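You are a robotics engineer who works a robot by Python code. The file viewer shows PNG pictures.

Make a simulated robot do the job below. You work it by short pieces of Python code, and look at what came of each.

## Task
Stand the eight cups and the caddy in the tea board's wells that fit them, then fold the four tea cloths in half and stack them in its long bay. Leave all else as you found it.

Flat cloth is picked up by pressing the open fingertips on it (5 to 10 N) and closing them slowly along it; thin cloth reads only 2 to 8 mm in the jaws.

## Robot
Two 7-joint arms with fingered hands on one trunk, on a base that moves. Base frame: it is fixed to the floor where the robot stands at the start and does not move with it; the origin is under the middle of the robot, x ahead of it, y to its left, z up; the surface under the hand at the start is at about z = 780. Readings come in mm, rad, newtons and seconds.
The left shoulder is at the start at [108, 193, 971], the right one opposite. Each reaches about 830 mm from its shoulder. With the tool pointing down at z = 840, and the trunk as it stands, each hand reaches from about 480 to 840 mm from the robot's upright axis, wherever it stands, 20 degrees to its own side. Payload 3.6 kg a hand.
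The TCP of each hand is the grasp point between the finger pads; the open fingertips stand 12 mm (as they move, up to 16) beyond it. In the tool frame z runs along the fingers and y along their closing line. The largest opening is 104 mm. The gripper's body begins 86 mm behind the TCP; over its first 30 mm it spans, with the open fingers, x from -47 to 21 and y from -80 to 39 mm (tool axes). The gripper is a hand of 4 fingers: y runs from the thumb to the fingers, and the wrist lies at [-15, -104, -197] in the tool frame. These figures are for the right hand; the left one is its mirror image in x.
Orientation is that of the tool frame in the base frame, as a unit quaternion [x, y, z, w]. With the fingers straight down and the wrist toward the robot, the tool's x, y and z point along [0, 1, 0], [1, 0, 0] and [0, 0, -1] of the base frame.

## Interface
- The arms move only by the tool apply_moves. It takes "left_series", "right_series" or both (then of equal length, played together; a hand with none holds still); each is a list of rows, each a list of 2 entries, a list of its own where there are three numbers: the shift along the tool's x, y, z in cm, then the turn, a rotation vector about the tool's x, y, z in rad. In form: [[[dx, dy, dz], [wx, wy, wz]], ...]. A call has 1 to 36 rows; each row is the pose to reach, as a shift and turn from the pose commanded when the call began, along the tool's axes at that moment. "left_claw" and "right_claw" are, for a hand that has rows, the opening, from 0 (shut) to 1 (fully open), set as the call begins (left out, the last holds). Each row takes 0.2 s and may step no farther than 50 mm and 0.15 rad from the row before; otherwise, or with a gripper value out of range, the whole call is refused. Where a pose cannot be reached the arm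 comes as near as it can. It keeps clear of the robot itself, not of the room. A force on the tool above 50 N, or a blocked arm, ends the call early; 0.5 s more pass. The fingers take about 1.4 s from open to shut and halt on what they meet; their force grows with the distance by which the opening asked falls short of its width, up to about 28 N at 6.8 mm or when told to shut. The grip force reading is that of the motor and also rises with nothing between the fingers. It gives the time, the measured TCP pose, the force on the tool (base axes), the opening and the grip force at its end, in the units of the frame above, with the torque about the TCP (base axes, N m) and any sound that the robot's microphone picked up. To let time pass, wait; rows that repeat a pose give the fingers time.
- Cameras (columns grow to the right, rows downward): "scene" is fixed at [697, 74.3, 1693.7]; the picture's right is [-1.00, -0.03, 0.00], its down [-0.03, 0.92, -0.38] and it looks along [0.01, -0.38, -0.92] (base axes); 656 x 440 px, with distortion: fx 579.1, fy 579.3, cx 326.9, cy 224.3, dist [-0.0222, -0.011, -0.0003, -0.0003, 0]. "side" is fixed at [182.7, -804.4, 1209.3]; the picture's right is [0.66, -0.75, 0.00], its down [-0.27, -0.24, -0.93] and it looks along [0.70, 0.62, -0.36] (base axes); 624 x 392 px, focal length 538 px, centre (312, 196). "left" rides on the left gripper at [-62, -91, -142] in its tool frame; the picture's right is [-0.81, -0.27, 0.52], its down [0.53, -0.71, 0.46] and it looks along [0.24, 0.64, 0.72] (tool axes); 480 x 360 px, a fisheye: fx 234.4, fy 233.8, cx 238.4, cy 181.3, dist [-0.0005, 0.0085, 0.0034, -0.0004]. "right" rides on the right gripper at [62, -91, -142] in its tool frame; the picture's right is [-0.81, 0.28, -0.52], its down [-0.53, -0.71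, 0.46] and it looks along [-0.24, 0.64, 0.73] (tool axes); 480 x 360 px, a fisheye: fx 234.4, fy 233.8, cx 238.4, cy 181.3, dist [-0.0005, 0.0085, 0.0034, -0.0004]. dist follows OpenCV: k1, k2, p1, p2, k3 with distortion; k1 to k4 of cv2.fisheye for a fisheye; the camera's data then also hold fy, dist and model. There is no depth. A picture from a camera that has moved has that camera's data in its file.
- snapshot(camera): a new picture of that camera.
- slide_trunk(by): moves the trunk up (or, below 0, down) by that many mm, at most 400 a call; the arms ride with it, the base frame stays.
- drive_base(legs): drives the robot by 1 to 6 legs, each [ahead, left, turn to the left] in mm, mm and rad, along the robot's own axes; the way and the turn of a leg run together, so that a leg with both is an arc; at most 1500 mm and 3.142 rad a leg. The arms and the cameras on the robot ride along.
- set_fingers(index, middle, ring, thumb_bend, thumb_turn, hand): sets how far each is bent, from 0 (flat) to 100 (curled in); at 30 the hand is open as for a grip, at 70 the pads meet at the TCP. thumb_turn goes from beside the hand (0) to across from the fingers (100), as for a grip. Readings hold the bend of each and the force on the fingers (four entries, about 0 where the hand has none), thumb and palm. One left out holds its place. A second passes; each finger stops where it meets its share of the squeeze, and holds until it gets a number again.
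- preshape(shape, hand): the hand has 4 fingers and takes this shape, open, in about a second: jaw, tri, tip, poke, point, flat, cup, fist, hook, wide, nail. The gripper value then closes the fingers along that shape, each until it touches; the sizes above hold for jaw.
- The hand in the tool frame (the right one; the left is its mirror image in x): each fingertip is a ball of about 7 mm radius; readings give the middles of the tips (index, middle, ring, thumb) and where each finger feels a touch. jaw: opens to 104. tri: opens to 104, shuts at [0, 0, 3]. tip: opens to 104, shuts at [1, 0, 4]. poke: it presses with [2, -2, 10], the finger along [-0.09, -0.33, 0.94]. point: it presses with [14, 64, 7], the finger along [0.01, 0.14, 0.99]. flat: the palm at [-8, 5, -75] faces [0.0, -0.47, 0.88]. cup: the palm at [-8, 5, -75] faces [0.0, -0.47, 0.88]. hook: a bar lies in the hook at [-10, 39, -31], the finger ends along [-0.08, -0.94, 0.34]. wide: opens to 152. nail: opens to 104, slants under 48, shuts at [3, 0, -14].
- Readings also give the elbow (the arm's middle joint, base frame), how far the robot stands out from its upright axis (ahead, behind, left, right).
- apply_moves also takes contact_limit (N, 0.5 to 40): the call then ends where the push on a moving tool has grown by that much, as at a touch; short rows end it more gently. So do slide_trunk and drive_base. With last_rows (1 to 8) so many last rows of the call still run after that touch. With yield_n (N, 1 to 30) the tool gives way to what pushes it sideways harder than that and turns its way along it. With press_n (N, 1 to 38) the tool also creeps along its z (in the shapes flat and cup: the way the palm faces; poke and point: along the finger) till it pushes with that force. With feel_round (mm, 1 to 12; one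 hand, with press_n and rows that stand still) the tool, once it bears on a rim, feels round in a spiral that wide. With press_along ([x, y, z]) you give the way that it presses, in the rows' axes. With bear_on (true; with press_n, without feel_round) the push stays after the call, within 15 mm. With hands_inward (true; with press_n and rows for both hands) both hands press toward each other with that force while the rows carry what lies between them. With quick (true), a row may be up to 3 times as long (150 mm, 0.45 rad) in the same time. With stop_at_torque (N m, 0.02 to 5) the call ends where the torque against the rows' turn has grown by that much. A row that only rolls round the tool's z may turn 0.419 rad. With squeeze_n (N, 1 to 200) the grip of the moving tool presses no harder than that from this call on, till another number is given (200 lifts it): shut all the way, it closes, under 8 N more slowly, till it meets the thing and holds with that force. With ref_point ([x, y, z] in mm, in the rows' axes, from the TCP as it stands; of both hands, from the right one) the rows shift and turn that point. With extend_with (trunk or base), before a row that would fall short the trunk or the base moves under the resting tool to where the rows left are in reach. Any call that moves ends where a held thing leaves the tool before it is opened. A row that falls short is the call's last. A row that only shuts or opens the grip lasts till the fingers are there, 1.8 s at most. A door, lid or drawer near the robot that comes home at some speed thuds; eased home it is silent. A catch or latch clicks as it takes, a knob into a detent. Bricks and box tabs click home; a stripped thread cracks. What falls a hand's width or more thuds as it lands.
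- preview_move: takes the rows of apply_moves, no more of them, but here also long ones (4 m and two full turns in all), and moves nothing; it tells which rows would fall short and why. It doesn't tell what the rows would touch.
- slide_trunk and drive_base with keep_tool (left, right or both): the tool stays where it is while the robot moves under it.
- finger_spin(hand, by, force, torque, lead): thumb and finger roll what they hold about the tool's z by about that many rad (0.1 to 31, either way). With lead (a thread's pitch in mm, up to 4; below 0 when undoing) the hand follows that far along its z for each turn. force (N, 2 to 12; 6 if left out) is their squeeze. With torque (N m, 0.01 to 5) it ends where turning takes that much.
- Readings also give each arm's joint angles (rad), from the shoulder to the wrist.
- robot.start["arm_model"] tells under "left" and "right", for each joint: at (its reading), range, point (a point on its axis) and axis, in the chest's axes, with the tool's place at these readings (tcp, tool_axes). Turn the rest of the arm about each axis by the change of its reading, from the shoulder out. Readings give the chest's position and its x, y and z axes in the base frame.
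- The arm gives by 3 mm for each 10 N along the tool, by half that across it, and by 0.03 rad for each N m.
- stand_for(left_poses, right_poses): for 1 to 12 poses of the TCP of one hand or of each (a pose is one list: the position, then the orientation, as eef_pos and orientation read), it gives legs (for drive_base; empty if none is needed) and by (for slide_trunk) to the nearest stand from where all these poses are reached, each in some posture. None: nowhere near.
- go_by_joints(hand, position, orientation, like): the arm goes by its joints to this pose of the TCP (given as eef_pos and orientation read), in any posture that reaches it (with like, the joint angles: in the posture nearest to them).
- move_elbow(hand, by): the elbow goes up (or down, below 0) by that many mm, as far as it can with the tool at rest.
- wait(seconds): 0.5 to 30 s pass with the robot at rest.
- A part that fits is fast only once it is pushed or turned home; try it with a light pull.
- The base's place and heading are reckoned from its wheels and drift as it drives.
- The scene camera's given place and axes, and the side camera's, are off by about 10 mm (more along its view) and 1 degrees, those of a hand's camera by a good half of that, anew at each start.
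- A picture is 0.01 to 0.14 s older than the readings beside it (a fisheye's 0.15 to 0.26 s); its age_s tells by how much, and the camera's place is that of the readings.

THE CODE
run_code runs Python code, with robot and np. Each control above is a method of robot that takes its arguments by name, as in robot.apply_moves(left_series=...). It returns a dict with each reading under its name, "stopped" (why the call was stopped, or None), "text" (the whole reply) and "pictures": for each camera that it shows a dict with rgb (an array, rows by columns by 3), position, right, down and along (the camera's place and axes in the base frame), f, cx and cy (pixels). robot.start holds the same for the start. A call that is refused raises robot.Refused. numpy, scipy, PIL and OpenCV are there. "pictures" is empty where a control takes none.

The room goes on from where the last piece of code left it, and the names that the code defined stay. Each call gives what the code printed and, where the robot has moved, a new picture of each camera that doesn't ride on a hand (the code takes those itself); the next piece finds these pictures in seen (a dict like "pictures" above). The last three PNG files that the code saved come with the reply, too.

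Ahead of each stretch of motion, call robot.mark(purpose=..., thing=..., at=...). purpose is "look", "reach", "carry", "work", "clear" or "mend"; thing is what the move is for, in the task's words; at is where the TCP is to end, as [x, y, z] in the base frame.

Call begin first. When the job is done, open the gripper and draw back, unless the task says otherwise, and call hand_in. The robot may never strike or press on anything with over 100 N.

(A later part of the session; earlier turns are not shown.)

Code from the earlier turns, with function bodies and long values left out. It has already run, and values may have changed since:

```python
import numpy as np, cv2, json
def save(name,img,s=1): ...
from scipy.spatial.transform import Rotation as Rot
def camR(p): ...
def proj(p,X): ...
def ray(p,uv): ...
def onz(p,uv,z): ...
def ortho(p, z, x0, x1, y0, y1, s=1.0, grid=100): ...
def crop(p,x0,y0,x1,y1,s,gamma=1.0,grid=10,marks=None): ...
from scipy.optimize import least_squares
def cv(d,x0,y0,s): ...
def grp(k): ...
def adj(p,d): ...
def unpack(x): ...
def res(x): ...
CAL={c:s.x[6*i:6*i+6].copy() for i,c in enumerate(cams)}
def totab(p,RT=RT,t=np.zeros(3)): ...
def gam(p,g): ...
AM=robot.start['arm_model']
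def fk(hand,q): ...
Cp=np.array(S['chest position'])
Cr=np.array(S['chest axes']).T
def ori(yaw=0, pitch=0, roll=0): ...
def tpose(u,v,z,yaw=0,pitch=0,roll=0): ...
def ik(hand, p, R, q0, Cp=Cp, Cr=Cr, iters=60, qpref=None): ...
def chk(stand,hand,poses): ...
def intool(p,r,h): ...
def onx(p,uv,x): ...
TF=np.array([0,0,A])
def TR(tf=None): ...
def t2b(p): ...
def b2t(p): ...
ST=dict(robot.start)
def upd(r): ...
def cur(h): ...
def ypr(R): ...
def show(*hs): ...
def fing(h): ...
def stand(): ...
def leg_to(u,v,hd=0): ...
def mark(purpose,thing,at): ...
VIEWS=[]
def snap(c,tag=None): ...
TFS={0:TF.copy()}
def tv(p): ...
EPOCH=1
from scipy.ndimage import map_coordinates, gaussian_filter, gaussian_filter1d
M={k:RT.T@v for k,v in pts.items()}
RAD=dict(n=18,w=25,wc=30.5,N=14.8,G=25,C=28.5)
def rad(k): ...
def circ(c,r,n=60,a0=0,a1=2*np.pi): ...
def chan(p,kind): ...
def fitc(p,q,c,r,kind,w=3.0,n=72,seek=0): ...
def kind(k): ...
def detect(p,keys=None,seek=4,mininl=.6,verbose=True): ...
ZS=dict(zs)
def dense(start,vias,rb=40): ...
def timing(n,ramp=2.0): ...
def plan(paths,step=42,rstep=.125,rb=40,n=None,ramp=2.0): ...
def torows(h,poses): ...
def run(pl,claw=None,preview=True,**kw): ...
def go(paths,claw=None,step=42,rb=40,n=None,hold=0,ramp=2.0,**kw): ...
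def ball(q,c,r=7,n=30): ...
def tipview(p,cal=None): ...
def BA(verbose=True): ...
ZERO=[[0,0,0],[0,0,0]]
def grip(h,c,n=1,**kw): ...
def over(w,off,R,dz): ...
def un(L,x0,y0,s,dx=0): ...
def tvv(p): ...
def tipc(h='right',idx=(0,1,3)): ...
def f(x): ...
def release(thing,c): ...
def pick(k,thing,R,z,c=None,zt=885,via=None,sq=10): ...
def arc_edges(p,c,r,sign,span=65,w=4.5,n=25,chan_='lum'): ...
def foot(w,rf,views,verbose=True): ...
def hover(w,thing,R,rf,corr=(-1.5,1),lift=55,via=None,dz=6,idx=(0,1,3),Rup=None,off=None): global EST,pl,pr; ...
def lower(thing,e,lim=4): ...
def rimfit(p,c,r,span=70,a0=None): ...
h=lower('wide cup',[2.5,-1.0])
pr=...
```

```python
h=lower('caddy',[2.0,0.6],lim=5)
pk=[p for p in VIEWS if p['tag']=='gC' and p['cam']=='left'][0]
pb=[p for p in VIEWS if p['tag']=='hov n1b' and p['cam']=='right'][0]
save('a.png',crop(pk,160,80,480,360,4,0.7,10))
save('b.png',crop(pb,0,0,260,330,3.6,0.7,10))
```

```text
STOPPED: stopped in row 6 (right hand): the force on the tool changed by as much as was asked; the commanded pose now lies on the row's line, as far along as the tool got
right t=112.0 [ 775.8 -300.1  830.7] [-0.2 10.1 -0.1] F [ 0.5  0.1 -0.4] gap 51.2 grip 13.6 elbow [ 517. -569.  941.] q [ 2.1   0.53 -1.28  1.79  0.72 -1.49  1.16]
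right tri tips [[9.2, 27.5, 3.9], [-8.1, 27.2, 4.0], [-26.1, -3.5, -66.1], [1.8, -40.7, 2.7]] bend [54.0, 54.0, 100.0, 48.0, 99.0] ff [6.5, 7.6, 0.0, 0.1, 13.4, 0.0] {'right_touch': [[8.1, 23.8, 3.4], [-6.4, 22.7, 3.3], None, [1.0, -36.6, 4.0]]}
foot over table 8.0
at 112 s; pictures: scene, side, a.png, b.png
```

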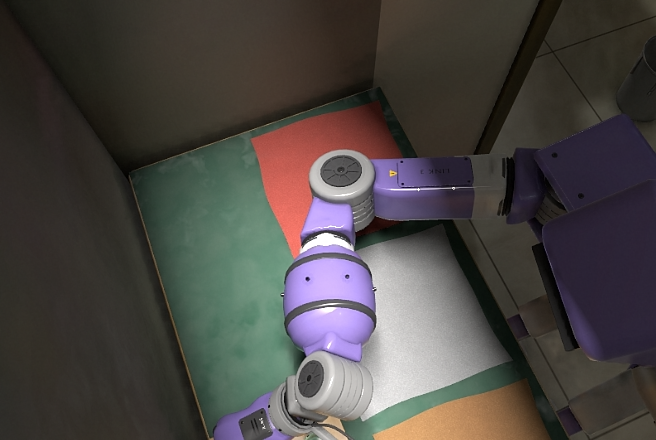

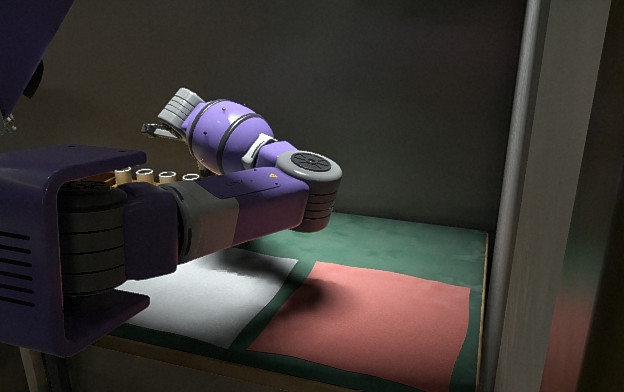

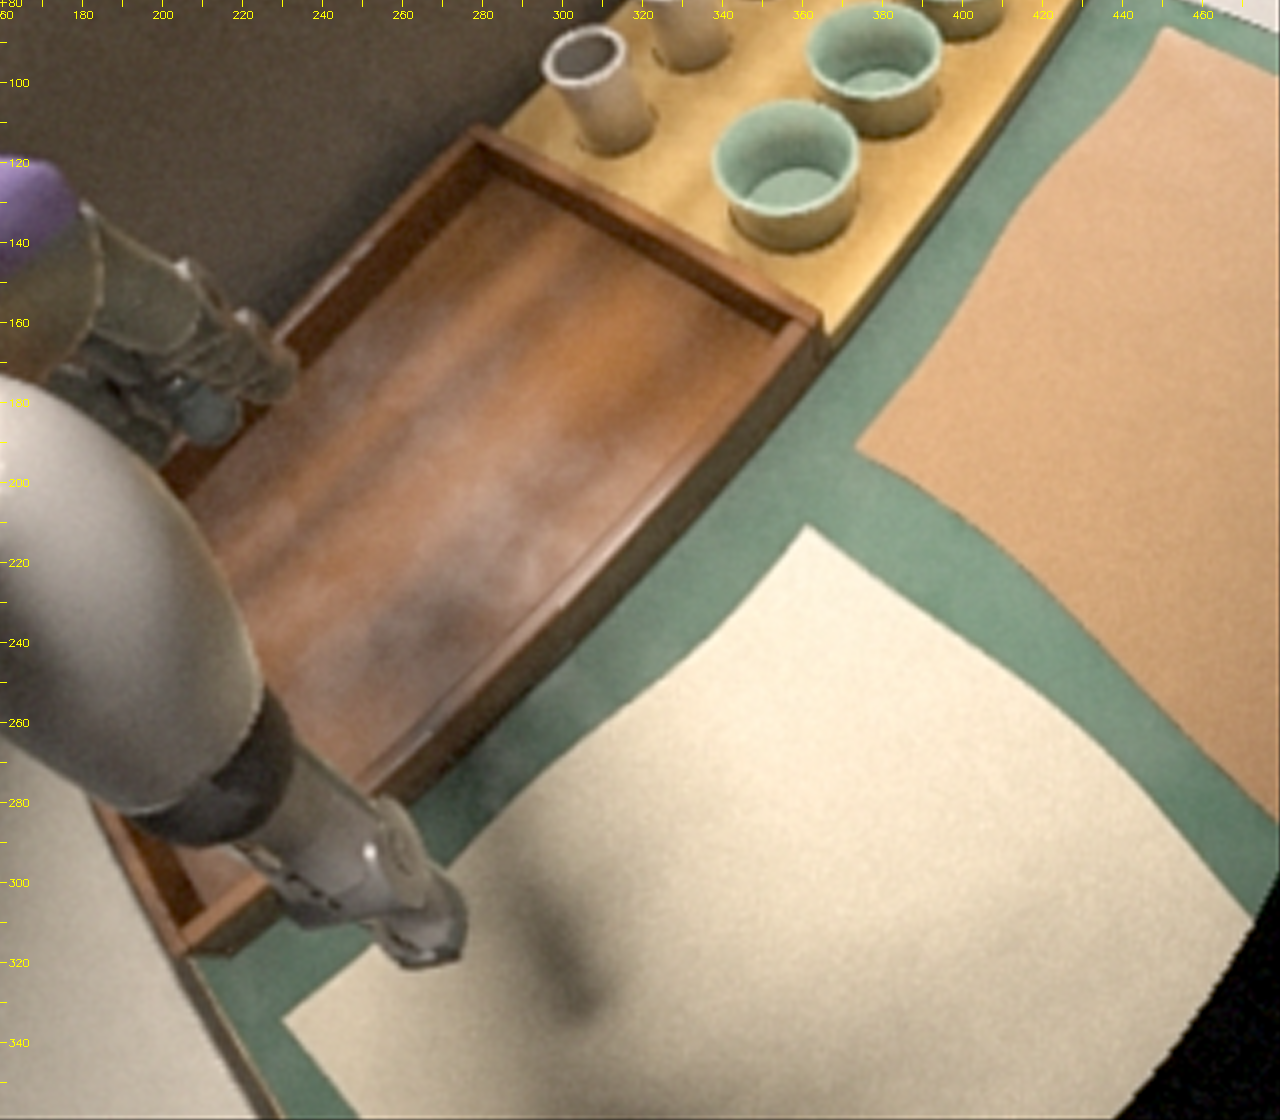

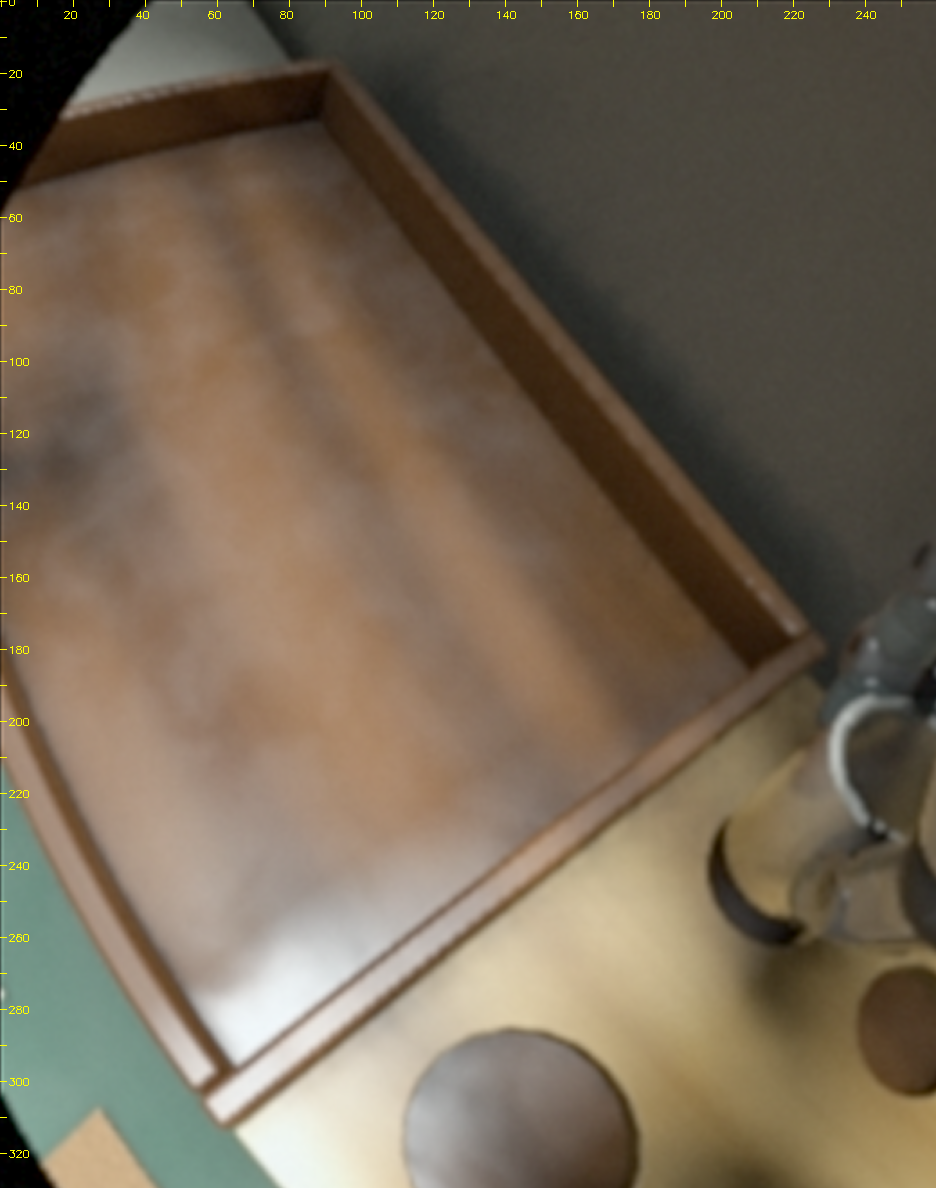

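```python
def tri(L):
    Am=np.zeros((3,3)); b=np.zeros(3)
    for p,uv in L:
        q=tvv(p); d=ray(q,uv); Pm=np.eye(3)-np.outer(d,d); Am+=Pm; b+=Pm@q['position']
    return np.linalg.solve(Am,b)
Lk=lambda a,b:un([(a,b)],160,80,4)[0]; Rk=lambda a,b:un([(a,b)],0,0,3.6)[0]
fr=tri([(pk,Lk(479,141)),(pb,Rk(800,637))]); nr=tri([(pk,Lk(803,317)),(pb,Rk(228,1073))]); print(fr,nr)
zr=(fr[2]+nr[2])/2
print('near-left',onz(tvv(pk),Lk(183,930),zr),'far-left',onz(tvv(pb),Rk(330,71),zr))
for z in (785,787,789): print(z,onz(tvv(pk),Lk(494,177),z),onz(tvv(pb),Rk(321,118),z))
print({k:M[k][:2].round(0).tolist() for k in M if k[0] in 'WROYTB'})
print('cream',onz(tvv(pk),[Lk(806,524),Lk(282,1021)],ZS['tab']),'orange',onz(tvv(pk),[Lk(855,447),Lk(1166,28)],ZS['tab']))
a=ortho(gam(tvv(pk),0.8),ZS['tab'],300,860,-300,400,1.3,50); b=ortho(gam(tvv(VIEWS[0]),0.8),ZS['tab'],300,860,-860,-160,1.3,50)
save('a.png',np.hstack([a,b]))
```

```text
[822.97540858 -23.95823583 808.9400689 ] [649.31564073 -23.36257608 809.78282708]
near-left [652.98447574 272.46490089 809.36144799] far-left [824.48721092 272.50646129 809.36144799]
785 [822.75522201 -21.64359859 785.        ] [825.79385647 275.21579148 785.        ]
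787 [820.71947675 -20.83554801 787.        ] [824.2379503  272.02454007 787.        ]
789 [818.6837315  -20.02749743 789.        ] [822.68204413 268.83328866 789.        ]
{'B_fr': [825.0, -342.0], 'B_nr': [638.0, -341.0], 'O_fl': [613.0, -7.0], 'O_fr': [603.0, -257.0], 'O_nr': [351.0, -241.0], 'R_fl': [610.0, -560.0], 'R_fr': [599.0, -809.0], 'R_nl': [357.0, -547.0], 'R_nr': [347.0, -796.0], 'T_fr': [824.0, -830.0], 'T_nr': [333.0, -823.0], 'W_fl': [609.0, -279.0], 'W_fr': [605.0, -530.0], 'W_nl': [355.0, -273.0], 'W_nr': [352.0, -524.0], 'Y_fr': [611.0, 24.0]}
cream [[612.33390668  24.27393369 778.84790976]
 [612.97953055 274.98607846 778.84790976]] orange [[ 616.03966862   -7.54546055  778.84790976]
 [ 602.70305069 -255.94583552  778.84790976]]
at 112 s; pictures: a.png
```

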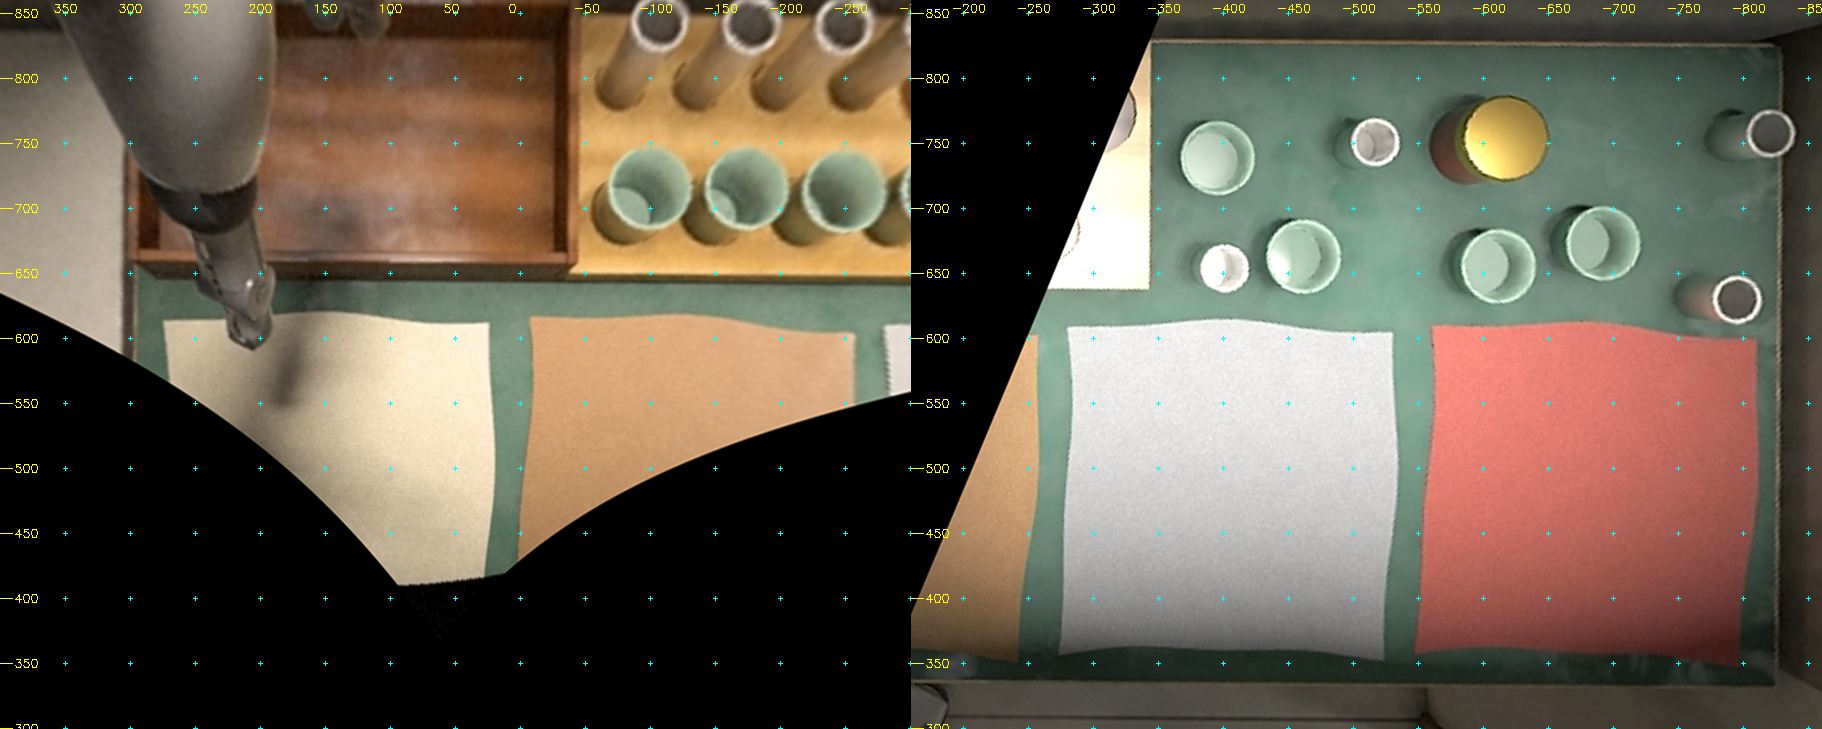

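```python
release('caddy',0.63)
p0,Rc=cur('right'); t=np.array([715,-335,905])
mark('clear','caddy',t)
go({'right':[(p0+[-3,0,62],Rc),(t,ori(0))]},rb=25,ramp=3,hold=1); show()
pr=snap('right','board done'); pl=snap('left','board done')
for i in range(4):
    M['P%d'%(i+1)]=np.r_[M['n%d'%(i+1)][:2],ZS['N']+7.5]; M['H%d'%(i+1)]=np.r_[M['w%d'%(i+1)][:2],ZS['G']+7.5]
RAD.update(P=15.8,H=26.0)
LM=['P1','P2','P3','P4','H1','H2','H3','H4']
mk=detect(pr,keys=LM,seek=3,mininl=.7); mk2=detect(pl,keys=LM,seek=3,mininl=.7)
for k in LM:
    L=[(p,p['obs'][k]) for p in (pr,pl) if k in p['obs']]
    if len(L)==2: X=tri(L); print(k,(X-M[k]).round(1),[(onz(tvv(p),uv,M[k][2])-M[k])[:2].round(1).tolist() for p,uv in L])
save('a.png',np.hstack([crop(pr,0,0,480,360,1.8,0.8,20,mk),crop(pl,270,0,460,150,648/150,0.8,10,mk2)]))
```

```text
left t=115.0 [617.9 129.8 945.4] [-17.9  -0.    0.2] F [ 0.3  0.1 -0.1] gap 103.7 grip 0.1 elbow [292. 261. 990.] q [ 2.12  1.48 -0.87  1.89  1.67 -1.47  0.13]
right t=115.0 [ 713.9 -335.3  904.9] [-0.1  0.3  0.1] F [0.1 0.3 0.1] gap 64.3 grip 0.0 elbow [ 505. -593.  984.] q [ 2.23  0.61 -1.13  1.88  1.06 -1.73  1.1 ]
right board done P1(-0.5,0.6 r-0.0 1.00) P2(-0.7,1.2 r+0.0 1.00) P3(-0.4,1.8 r+0.0 1.00) P4(0.4,1.2 r+0.0 1.00) H2(-0.4,1.1 r+0.1 0.85) H3(-0.9,2.4 r+0.3 1.00) H4(1.2,2.2 r+0.4 0.81)
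left board done P1(-0.6,0.0 r-0.2 1.00) P2(-0.1,0.0 r-0.0 1.00) P3(0.2,-0.1 r-0.1 1.00) P4(-0.4,-0.1 r-0.1 1.00) H1(-0.3,-0.5 r-0.2 0.79) H2(-0.7,-0.3 r-0.5 0.75) H3(0.0,-0.0 r-0.4 0.76) H4(-0.3,-0.4 r-0.6 1.00)
P1 [ 0.1  0.5 -0.3] [[-1.1, -0.4], [0.9, 0.5]]
P2 [-0.6  0.  -0.5] [[-2.0, -0.9], [0.1, 0.1]]
P3 [-0.7 -0.6 -0.7] [[-2.3, -1.3], [-0.2, -0.3]]
P4 [ 0.7 -0.7 -1. ] [[-1.1, -1.2], [0.9, 0.1]]
H2 [ 0.  -0.  -0.1] [[-1.1, -0.6], [1.3, -0.1]]
H3 [-1.2 -0.3 -0.3] [[-2.5, -0.8], [0.0, -0.1]]
H4 [ 0.1 -1.7 -0.6] [[-1.3, -2.0], [1.1, -1.0]]
at 115 s; pictures: scene, side, a.png
```

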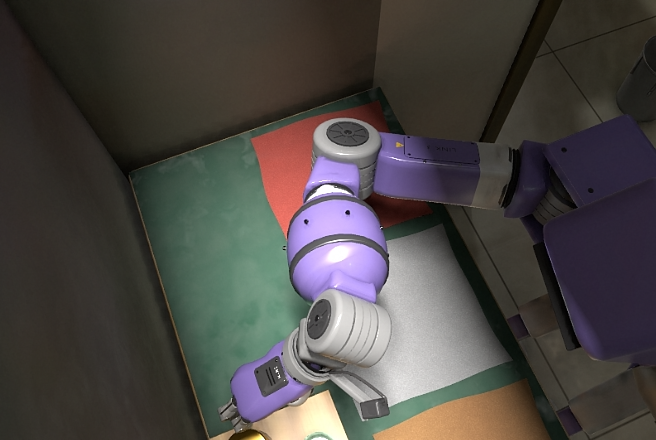

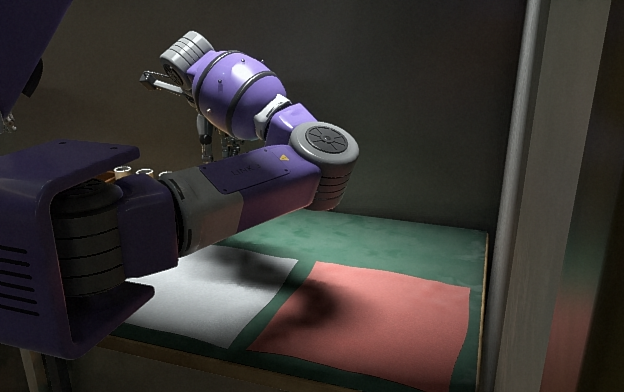

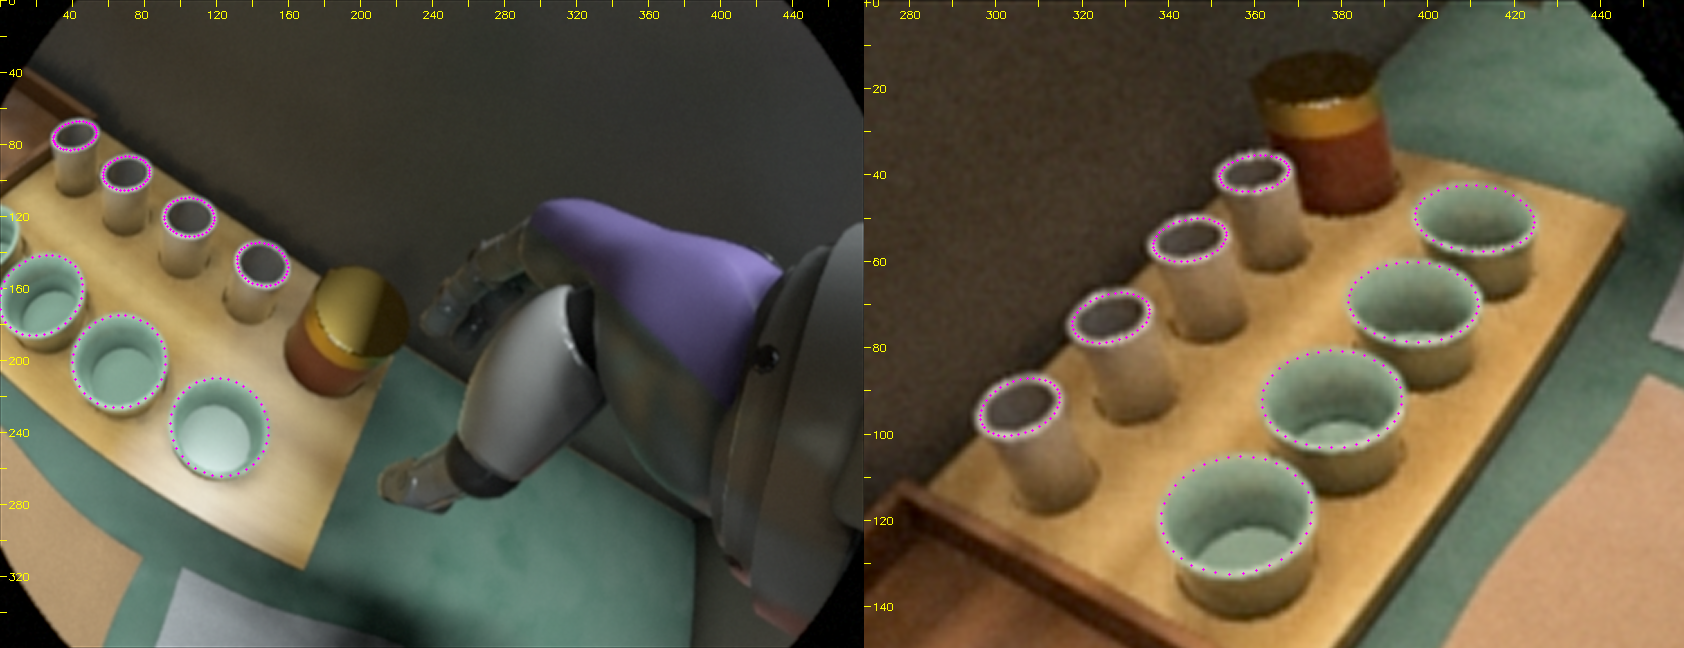

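```python
for k in LM:
    L=[(p,p['obs'][k]) for p in (pr,pl) if k in p['obs']]
    if len(L)==2: M[k][:2]=tri(L)[:2]
    M[k][2]-=0.4
pr['obs']={}; pl['obs']={}
def ik2(hand,p,R,ez=970,q0=None):
    rg=np.array(AM[hand]['range']); q0=np.clip(np.array([2.1,.8,-1.2,1.8,1.1,-1.4,.9]) if q0 is None else q0,rg[:,0]+.02,rg[:,1]-.02)
    def f(q):
        t,Rq,ps,_=fk(hand,q); e=Cr@ps[3]+Cp
        return np.r_[Cr@t+Cp-p,300*Rot.from_matrix(Cr@Rq@R.T).as_rotvec(),(e[2]-ez)*.02]
    s=least_squares(f,q0,bounds=(rg[:,0]+.01,rg[:,1]-.01)); t,Rq,ps,_=fk(hand,s.x)
    return s.x,np.linalg.norm(s.fun[:6]),ps@Cr.T+Cp
def chk(stand,L,ez=970):
    su,sv,sh=stand; Rs=Rot.from_euler('z',sh,degrees=True).as_matrix(); print(stand)
    for hand,(u,v,z,*o) in L:
        q,e,ps=ik2(hand,Rs.T@np.array([u-su,v-sv,z]),Rs.T@ori(*o),ez); W=ps@Rs.T+[su,sv,0]
        print('  ',hand,(u,v,z,*o),'err %.1f'%e,'elbow',W[3].round(0),'wrist',W[5].round(0),q.round(2))
chk((-50,-241,0),[('right',(481,-506,792)),('left',(484,-300,792)),('right',(500,-506,940,0,20)),('left',(500,-300,940,0,20))])
chk((-50,20,0),[('right',(790,22,905,0,30)),('left',(790,227,905,0,30)),('right',(690,22,800,0,40)),('left',(690,227,800,0,40)),('right',(478,-230,792)),('left',(486,-25,792)),('right',(486,47,792)),('left',(486,252,792)),('right',(486,47,940,0,10)),('left',(486,252,940,0,10))])
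chk((-140,-350,-24),[('right',(474,-780,792,-5,0,6)),('left',(483,-580,792,0,0,6)),('right',(480,-760,940,0,20,6))])
print('bin',onz(tvv(VIEWS[0]),[(634,112),(620,95)],0),onz(tvv(VIEWS[0]),[(652,50)],300))
```

```text
(-50, -241, 0)
   right (481, -506, 792) err 0.0 elbow [ 173. -725.  970.] wrist [ 377. -521.  989.] [ 2.22  1.29 -1.47  2.18  1.09 -1.24  0.96]
   left (484, -300, 792) err 0.0 elbow [367.   4. 970.] wrist [ 380. -285.  989.] [ 2.25  0.26 -1.5   1.89  0.94 -1.66  1.58]
   right (500, -506, 940, 0, 20) err 0.0 elbow [ 170. -727.  970.] wrist [ 334. -521. 1090.] [ 2.09  1.29 -0.93  2.25  1.04 -1.37  0.91]
   left (500, -300, 940, 0, 20) err 0.0 elbow [371. -24. 970.] wrist [ 334. -285. 1090.] [ 2.22  0.16 -1.13  1.96  0.6  -1.99  1.33]
(-50, 20, 0)
   right (790, 22, 905, 0, 30) err 0.0 elbow [ 372. -161.  970.] wrist [ 601.    7. 1024.] [ 2.23  0.05 -1.24  0.82  0.46 -0.94  0.94]
   left (790, 227, 905, 0, 30) err 0.0 elbow [339. 353. 970.] wrist [ 601.  242. 1024.] [ 2.23  0.55 -1.31  1.07  0.75 -0.78  0.74]
   right (690, 22, 800, 0, 40) err 0.0 elbow [ 364. -242.  970.] wrist [483.   7. 884.] [ 2.29  0.31 -1.89  1.55  0.16 -1.18  1.81]
   left (690, 227, 800, 0, 40) err 0.0 elbow [282. 432. 970.] wrist [483. 242. 884.] [ 2.3   0.86 -1.9   1.73  0.01 -0.83  1.77]
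   right (478, -230, 792) err 0.0 elbow [ 182. -461.  970.] wrist [ 374. -245.  989.] [ 2.23  1.26 -1.47  2.2   1.07 -1.26  1.01]
   left (486, -25, 792) err 0.0 elbow [365. 278. 970.] wrist [382. -10. 989.] [ 2.25  0.3  -1.5   1.92  0.94 -1.65  1.57]
   right (486, 47, 792) err 0.0 elbow [ 360. -256.  970.] wrist [382.  32. 989.] [ 2.25  0.36 -1.5   1.96  0.94 -1.64  1.55]
   left (486, 252, 792) err 0.0 elbow [200. 492. 970.] wrist [382. 267. 989.] [ 2.23  1.19 -1.47  2.19  1.05 -1.29  1.06]
   right (486, 47, 940, 0, 10) err 0.0 elbow [ 367. -226.  986.] wrist [ 349.   32. 1116.] [ 2.26  0.25 -1.08  1.96  0.86 -2.    1.34]
   left (486, 252, 940, 0, 10) err 0.0 elbow [220. 481. 970.] wrist [ 349.  267. 1116.] [ 2.14  1.1  -0.88  2.18  1.16 -1.63  0.92]
(-140, -350, -24)
   right (474, -780, 792, -5, 0, 6) err 0.0 elbow [  85. -808.  970.] wrist [ 371. -765.  990.] [ 2.25  0.54 -1.48  1.2   1.21 -1.07  0.37]
   left (483, -580, 792, 0, 0, 6) err 0.0 elbow [ 348. -257.  970.] wrist [ 379. -544.  987.] [ 2.25  0.39 -1.51  1.54  0.91 -1.53  1.6 ]
   right (480, -760, 940, 0, 20, 6) err 0.0 elbow [  60. -827.  970.] wrist [ 314. -759. 1090.] [ 2.2   0.63 -1.09  1.45  1.05 -1.1   0.32]
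bin [[-7.36121993e+02 -8.96170182e+02 -2.27373675e-13]
 [-7.31743003e+02 -9.75526998e+02  0.00000000e+00]] [[-666.78516235 -944.04205197  300.        ]]
at 115 s; pictures: none, as the robot has not moved
```

```python
a=ortho(gam(tvv(pl),0.6),ZS['tab'],100,1000,0,1200,0.7,100); b=ortho(gam(tvv(VIEWS[4]),0.6),ZS['tab'],100,1000,0,1200,0.7,100)
save('a.png',np.hstack([a,b])); save('b.png',crop(pl,0,0,480,360,2,0.5,20))
```

```text
at 115 s; pictures: a.png, b.png
```

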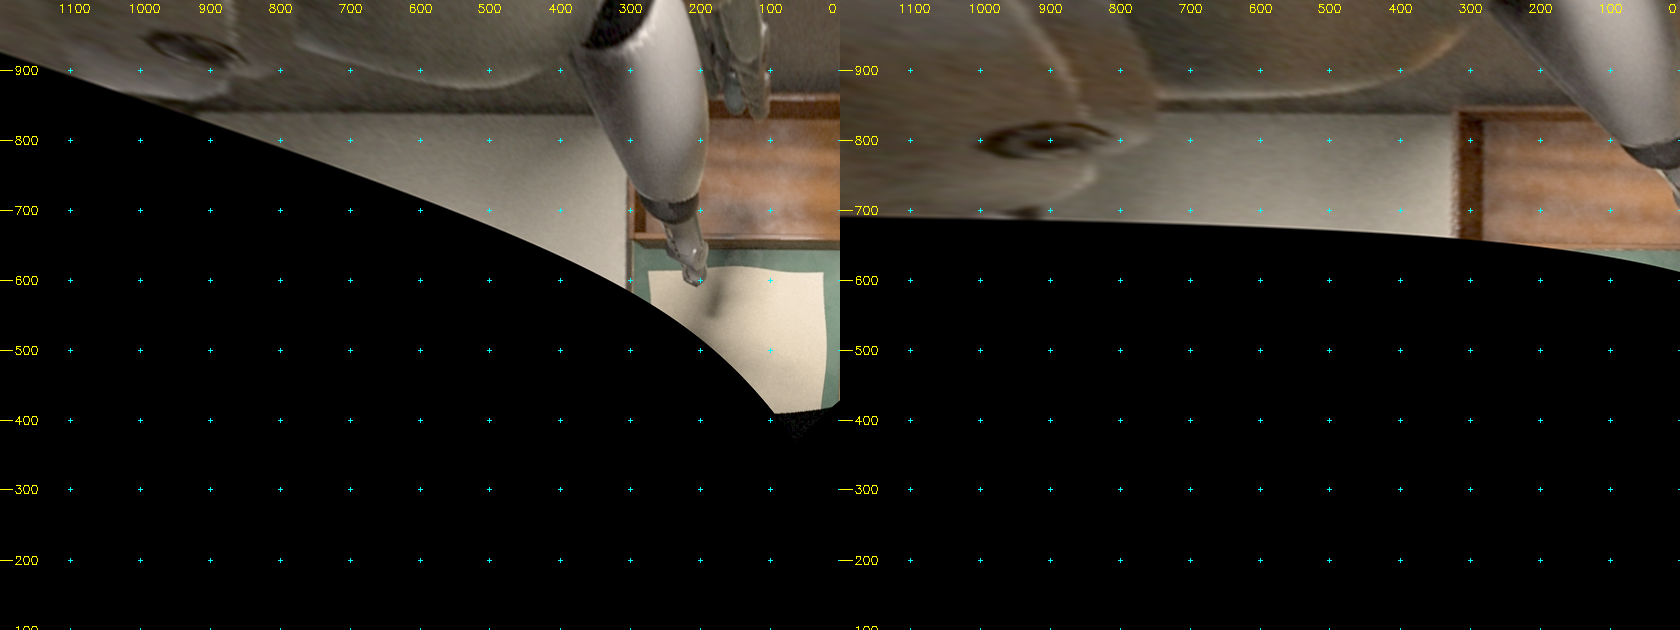

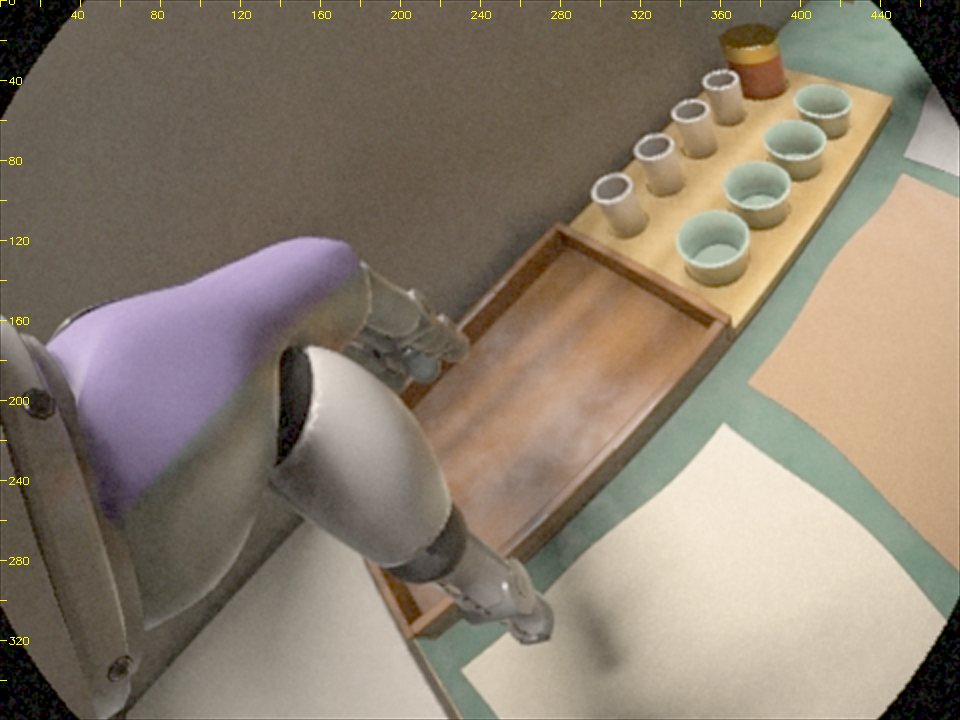

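```python
def drive(u,v,hd=0,**kw):
    global EPOCH
    r=upd(robot.drive_base(legs=[leg_to(u,v,hd)],**kw)); EPOCH+=1; TFS[EPOCH]=TF.copy(); print('stand',np.round(stand(),3)); return r
def localize(views,seek=6,extra=None,keys=None,mininl=.7):
    D=[]; mks=[]
    for p in views:
        mks.append(detect(p,keys=keys or LM,seek=seek,mininl=mininl)); o=p['obs']; p['obs']={}
        if extra and p['cam'] in extra: o.update(extra[p['cam']])
        if o: D.append((adj(p,CAL[p['cam']]),np.array([M[k] for k in o]),np.array(list(o.values()))))
    t0=TF.copy()
    def f(x):
        R,t=TR(x); c=np.array([650,0,0.]); R1,t1=TR(t0)
        return np.concatenate([((proj(q,X@R.T+t)-uv)/.5).ravel() for q,X,uv in D]+[((R@c+t)-(R1@c+t1))[:2]/15,[(x[2]-t0[2])/.015]])
    c=t2b([650,0,0]); s=least_squares(f,t0,loss='soft_l1',x_scale=[1,1,.001]); TF[:]=s.x; TFS[EPOCH]=s.x.copy()
    print('shift',(b2t(c)-[650,0,0]).round(1),'turn %.2f'%np.degrees(s.x[2]-t0[2]),'rms px %.2f'%(.5*np.sqrt(np.mean(s.fun[:-3]**2))),'n',sum(len(d[1]) for d in D),'stand',np.round(stand(),3))
    return mks
mark('reach','white tea cloth',[530,-335,905])
drive(-50,-241,0)
upd(robot.preshape(shape='tri',hand='left')); show()
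pr=snap('right','d2'); pl=snap('left','d2')
mks=localize([pr,pl])
save('a.png',np.hstack([crop(pl,0,0,480,360,1.7,0.8,20,mks[1]),crop(pr,0,0,480,360,1.7,0.8,20,mks[0])]))
save('b.png',np.hstack([ortho(gam(tv(pl),0.8),ZS['tab'],300,860,-320,380,1.2,50),ortho(gam(tv(pr),0.8),ZS['tab'],300,860,-700,-100,1.2,50)]))
```

```text
stand [-5.31190e+01 -2.35771e+02  1.00000e-03]
left t=117.7 [431.  134.8 945.4] [-17.4  -0.   -0. ] F [ 0.1  0.2 -0.1] gap 102.1 grip 0.1 elbow [104. 263. 990.] q [ 2.12  1.48 -0.87  1.89  1.67 -1.47  0.13]
right t=117.7 [ 531.9 -329.2  904.5] [0.4 0.2 0.1] F [ 0.1 -0.   0.1] gap 64.3 grip 0.1 elbow [ 325. -588.  984.] q [ 2.23  0.61 -1.13  1.87  1.06 -1.73  1.09]
right d2 P1(-0.2,-0.1 r-0.1 1.00) P2(-0.2,-0.1 r-0.1 1.00) P3(-0.4,-0.1 r-0.1 1.00) P4(-0.6,-0.1 r-0.2 1.00) H1(-0.1,0.1 r-0.5 0.93) H2(-0.2,-0.5 r-0.2 1.00) H3(-0.3,-0.4 r-0.2 0.96) H4(-0.5,-0.4 r-0.1 0.94)
left d2 P1(-0.0,-0.1 r-0.3 0.99) P2(-0.2,-0.0 r-0.0 1.00) P3(-0.1,0.0 r-0.1 1.00) P4(-0.1,0.1 r-0.3 1.00) H1(-0.2,-0.4 r-0.0 0.83) H2(-0.4,-0.3 r-0.3 0.99) H3(-0.5,-0.1 r-0.4 0.97) H4(-0.2,0.0 r-0.7 0.83)
shift [-0.3 -0.6  0. ] turn -0.05 rms px 0.19 n 16 stand [-5.16550e+01 -2.41382e+02  1.00000e-03]
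at 118 s; pictures: scene, side, a.png, b.png
```

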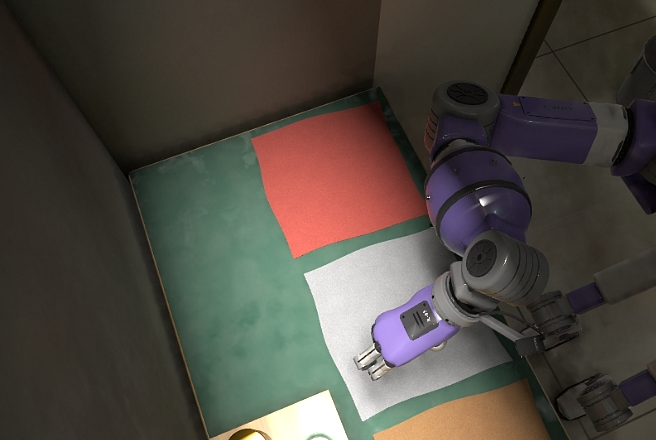

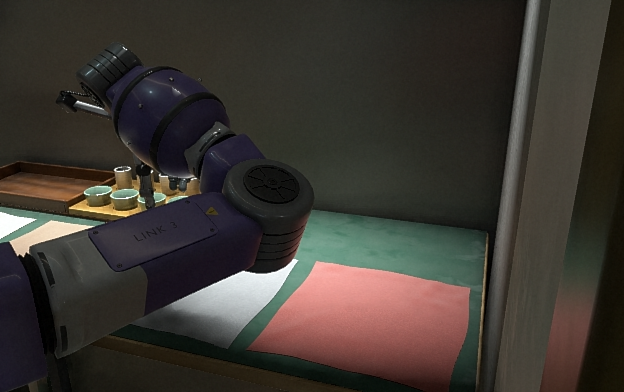

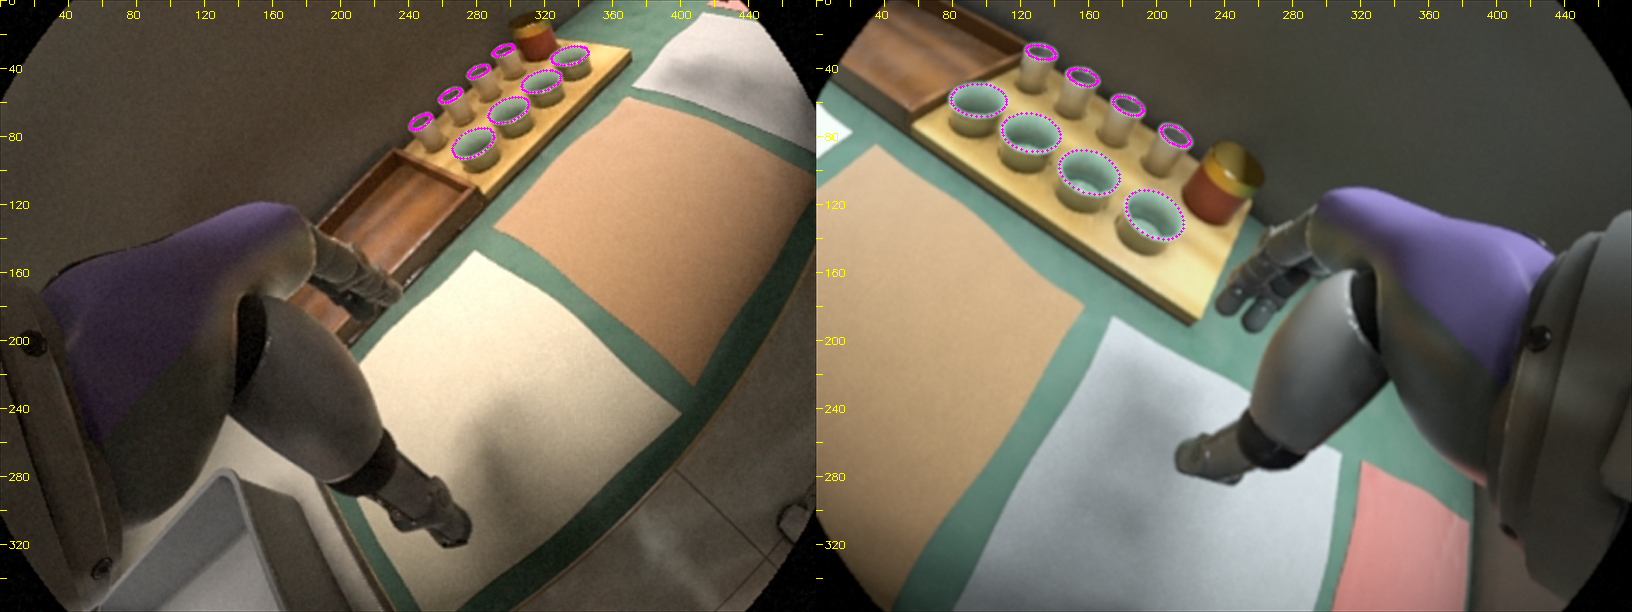

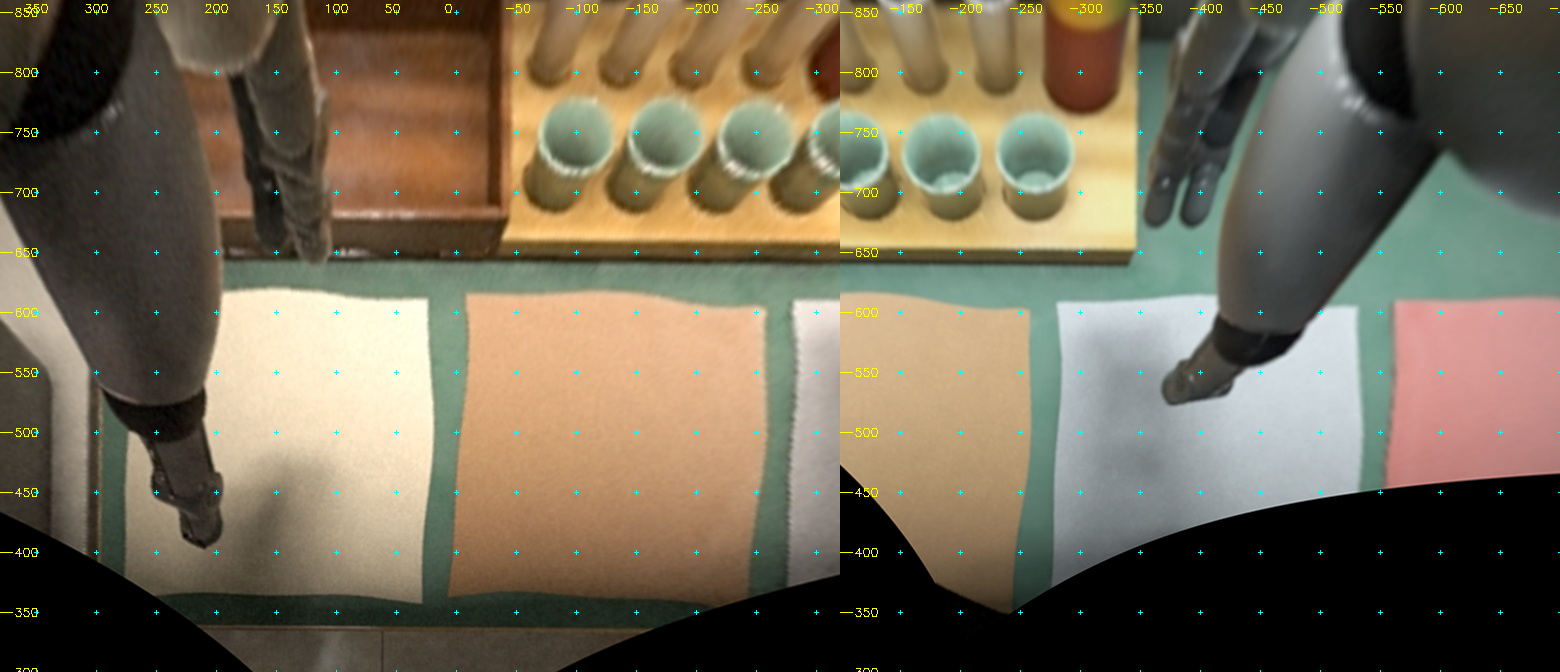

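```python
save('a.png',crop(pl,40,240,240,360,6,0.6,10))
q=tv(pl)
for z in (779,820,850,880,910): print(z,onz(q,[(133,276),(172,291),(163,358),(60,355),(205,358)],z)[:,:2].round(0).tolist())
def outline(p,box,z,s=2.0,seed=None,thr=None,q=None):
    x0,x1,y0,y1=box; im=ortho(tv(p) if q is None else q,z,x0,x1,y0,y1,s,0).astype(np.float32)
    green=(im[...,1]-im[...,0])/(im.sum(2)+20)
    m=(gaussian_filter(green,1.5)<(0.045 if thr is None else thr))&(im.sum(2)>40)
    n,lab=cv2.connectedComponents(cv2.morphologyEx(m.astype(np.uint8),cv2.MORPH_OPEN,np.ones((9,9)))); r,c=int((x1-seed[0])*s),int((y1-seed[1])*s)
    m=lab==lab[r,c]
    def col(v): k=np.nonzero(m[:,int((y1-v)*s)])[0]; return x1-k.max()/s,x1-k.min()/s
    def row(u): k=np.nonzero(m[int((x1-u)*s)])[0]; return y1-k.max()/s,y1-k.min()/s
    return col,row
for nm,p,qq,c,vs in (('white',VIEWS[0],tvv(VIEWS[0]),(480,-400),range(-300,-520,-34)),('red',VIEWS[0],tvv(VIEWS[0]),(480,-680),range(-580,-800,-34)),('orange',pl,None,(480,-130),range(-28,-240,-34)),('cream',pl,None,(480,120),range(160,30,-30))):
    col,row=outline(p,(340,630,c[1]-170,c[1]+170),ZS['tab']+1,seed=c,q=qq)
    print(nm,[(v,round(np.mean(col(v)),1),round(np.diff(col(v))[0])) for v in vs],[np.round(row(u)).tolist() for u in (380,480,590)])
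```

```text
779 [[655.0, 429.0], [553.0, 340.0], [458.0, 428.0], [661.0, 947.0], [417.0, 340.0]]
820 [[611.0, 385.0], [524.0, 308.0], [442.0, 383.0], [616.0, 832.0], [406.0, 308.0]]
850 [[579.0, 352.0], [502.0, 284.0], [429.0, 351.0], [584.0, 747.0], [398.0, 284.0]]
880 [[548.0, 319.0], [480.0, 260.0], [417.0, 318.0], [552.0, 663.0], [390.0, 260.0]]
910 [[516.0, 286.0], [459.0, 236.0], [405.0, 286.0], [519.0, 579.0], [382.0, 236.0]]
white [(-300, np.float64(485.2), 248), (-334, np.float64(486.5), 247), (-368, np.float64(487.5), 251), (-402, np.float64(487.8), 254), (-436, np.float64(486.5), 251), (-470, np.float64(483.2), 248), (-504, np.float64(480.0), 250)] [[-523.0, -275.0], [-533.0, -278.0], [-530.0, -282.0]]
red [(-580, np.float64(485.8), 252), (-614, np.float64(486.2), 250), (-648, np.float64(485.5), 257), (-682, np.float64(485.2), 260), (-716, np.float64(482.8), 258), (-750, np.float64(478.5), 254), (-784, np.float64(475.0), 255)] [[-800.0, -546.0], [-813.0, -552.0], [-812.0, -559.0]]
orange [(-28, np.float64(491.5), 253), (-62, np.float64(491.8), 252), (-96, np.float64(490.8), 258), (-130, np.float64(490.0), 260), (-164, np.float64(488.2), 258), (-198, np.float64(483.0), 255), (-232, np.float64(482.8), 248)] [[-246.0, 8.0], [-260.0, 2.0], [-259.0, -6.0]]
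cream [(160, np.float64(493.0), 259), (130, np.float64(492.0), 258), (100, np.float64(490.5), 255), (70, np.float64(487.5), 252), (40, np.float64(485.2), 256)] [[28.0, 277.0], [18.0, 276.0], [23.0, 290.0]]
at 118 s; pictures: a.png
```

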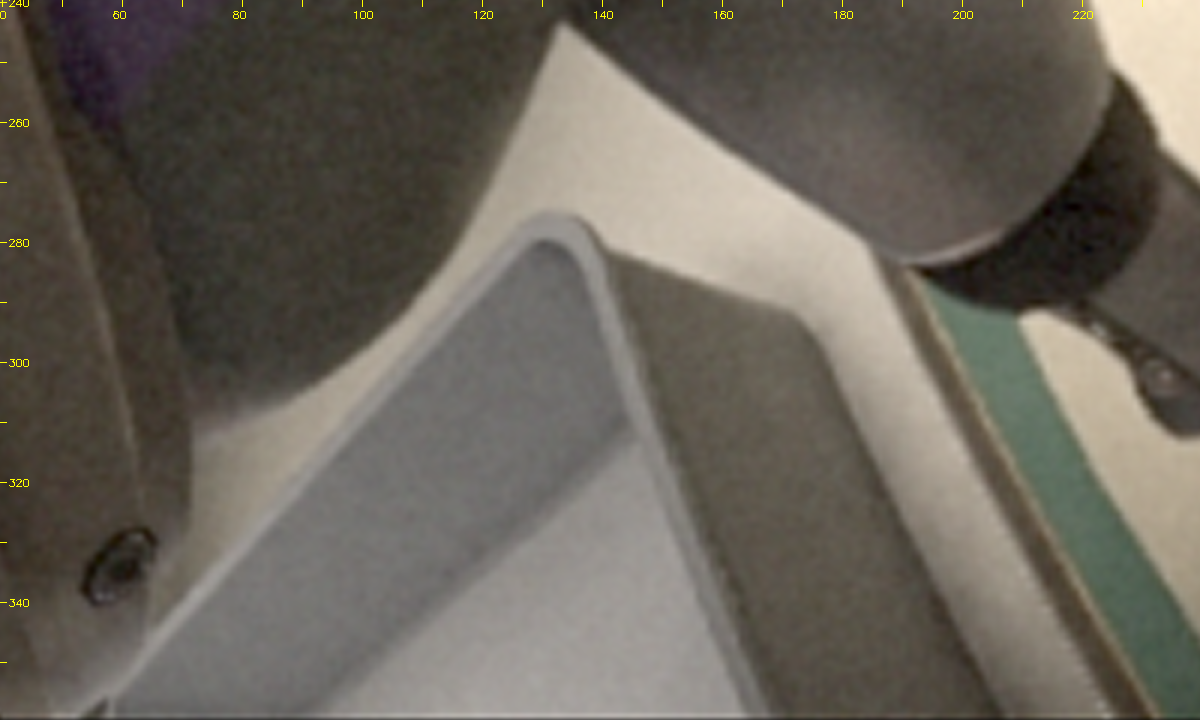

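```python
def both(r=None):
    show(); fing('left'); fing('right')
def still(n,**kw): return upd(robot.apply_moves(left_series=[ZERO]*n,right_series=[ZERO]*n,**kw))
gl=np.array([486,-301,796.]); gr=np.array([481.5,-509,796.]); Rw=ori(-1,1)
mark('reach','white tea cloth',gr)
go({'left':[(gl+[0,15,70],Rw),(gl,Rw)],'right':[(gr+[0,0,65],Rw),(gr,Rw)]},claw={'left':0.42,'right':0.42},rb=45,ramp=3); show()
mark('work','white tea cloth',gr-[0,0,6])
r=still(5,press_n=7); both()
pr=snap('right','press W'); pl=snap('left','press W')
save('a.png',np.hstack([crop(pl,0,0,480,360,1.7,0.8,20),crop(pr,0,0,480,360,1.7,0.8,20)]))
```

```text
left t=121.6 [ 485.5 -301.3  796.2] [-1.1  1.1  0.1] F [0.2 0.  0. ] gap 44.5 grip 0.0 elbow [360.   1. 941.] q [ 2.12  0.24 -1.39  1.88  0.81 -1.73  1.47]
right t=121.6 [ 481.4 -509.5  795.9] [-1.1  0.7 -0. ] F [ 0.3 -0.1  0.3] gap 43.8 grip 0.0 elbow [ 170. -722.  946.] q [ 1.87  1.26 -1.09  2.17  1.03 -1.32  0.92]
left t=123.1 [ 485.3 -301.4  793.1] [-1.1  0.9  0.3] F [-0.3 -0.2  8.3] gap 43.2 grip 0.1 elbow [360.   1. 938.] q [ 2.11  0.24 -1.39  1.87  0.81 -1.72  1.47]
right t=123.1 [ 482.6 -508.5  793.2] [-1.1  0.8 -0.1] F [0.4 0.  8.2] gap 43.4 grip 0.0 elbow [ 170. -722.  945.] q [ 1.86  1.26 -1.09  2.16  1.02 -1.31  0.92]
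left tri tips [[-9.3, 29.0, 3.7], [8.3, 28.5, 4.2], [24.5, -6.8, -54.5], [0.1, -29.7, 3.4]] bend [53.0, 53.0, 95.0, 54.0, 100.0] ff [0.1, 0.1, 0.0, 0.0, 0.1, 0.0] {}
right tri tips [[8.5, 29.6, 4.1], [-8.5, 29.4, 3.7], [-24.7, -7.0, -55.0], [-0.1, -30.4, 3.1]] bend [53.0, 53.0, 95.0, 54.0, 100.0] ff [0.0, 0.0, 0.1, 0.0, 0.0, 0.1] {'right_touch': [None, None, None, [0.0, -35.3, 3.8]]}
at 123 s; pictures: scene, side, a.png
```

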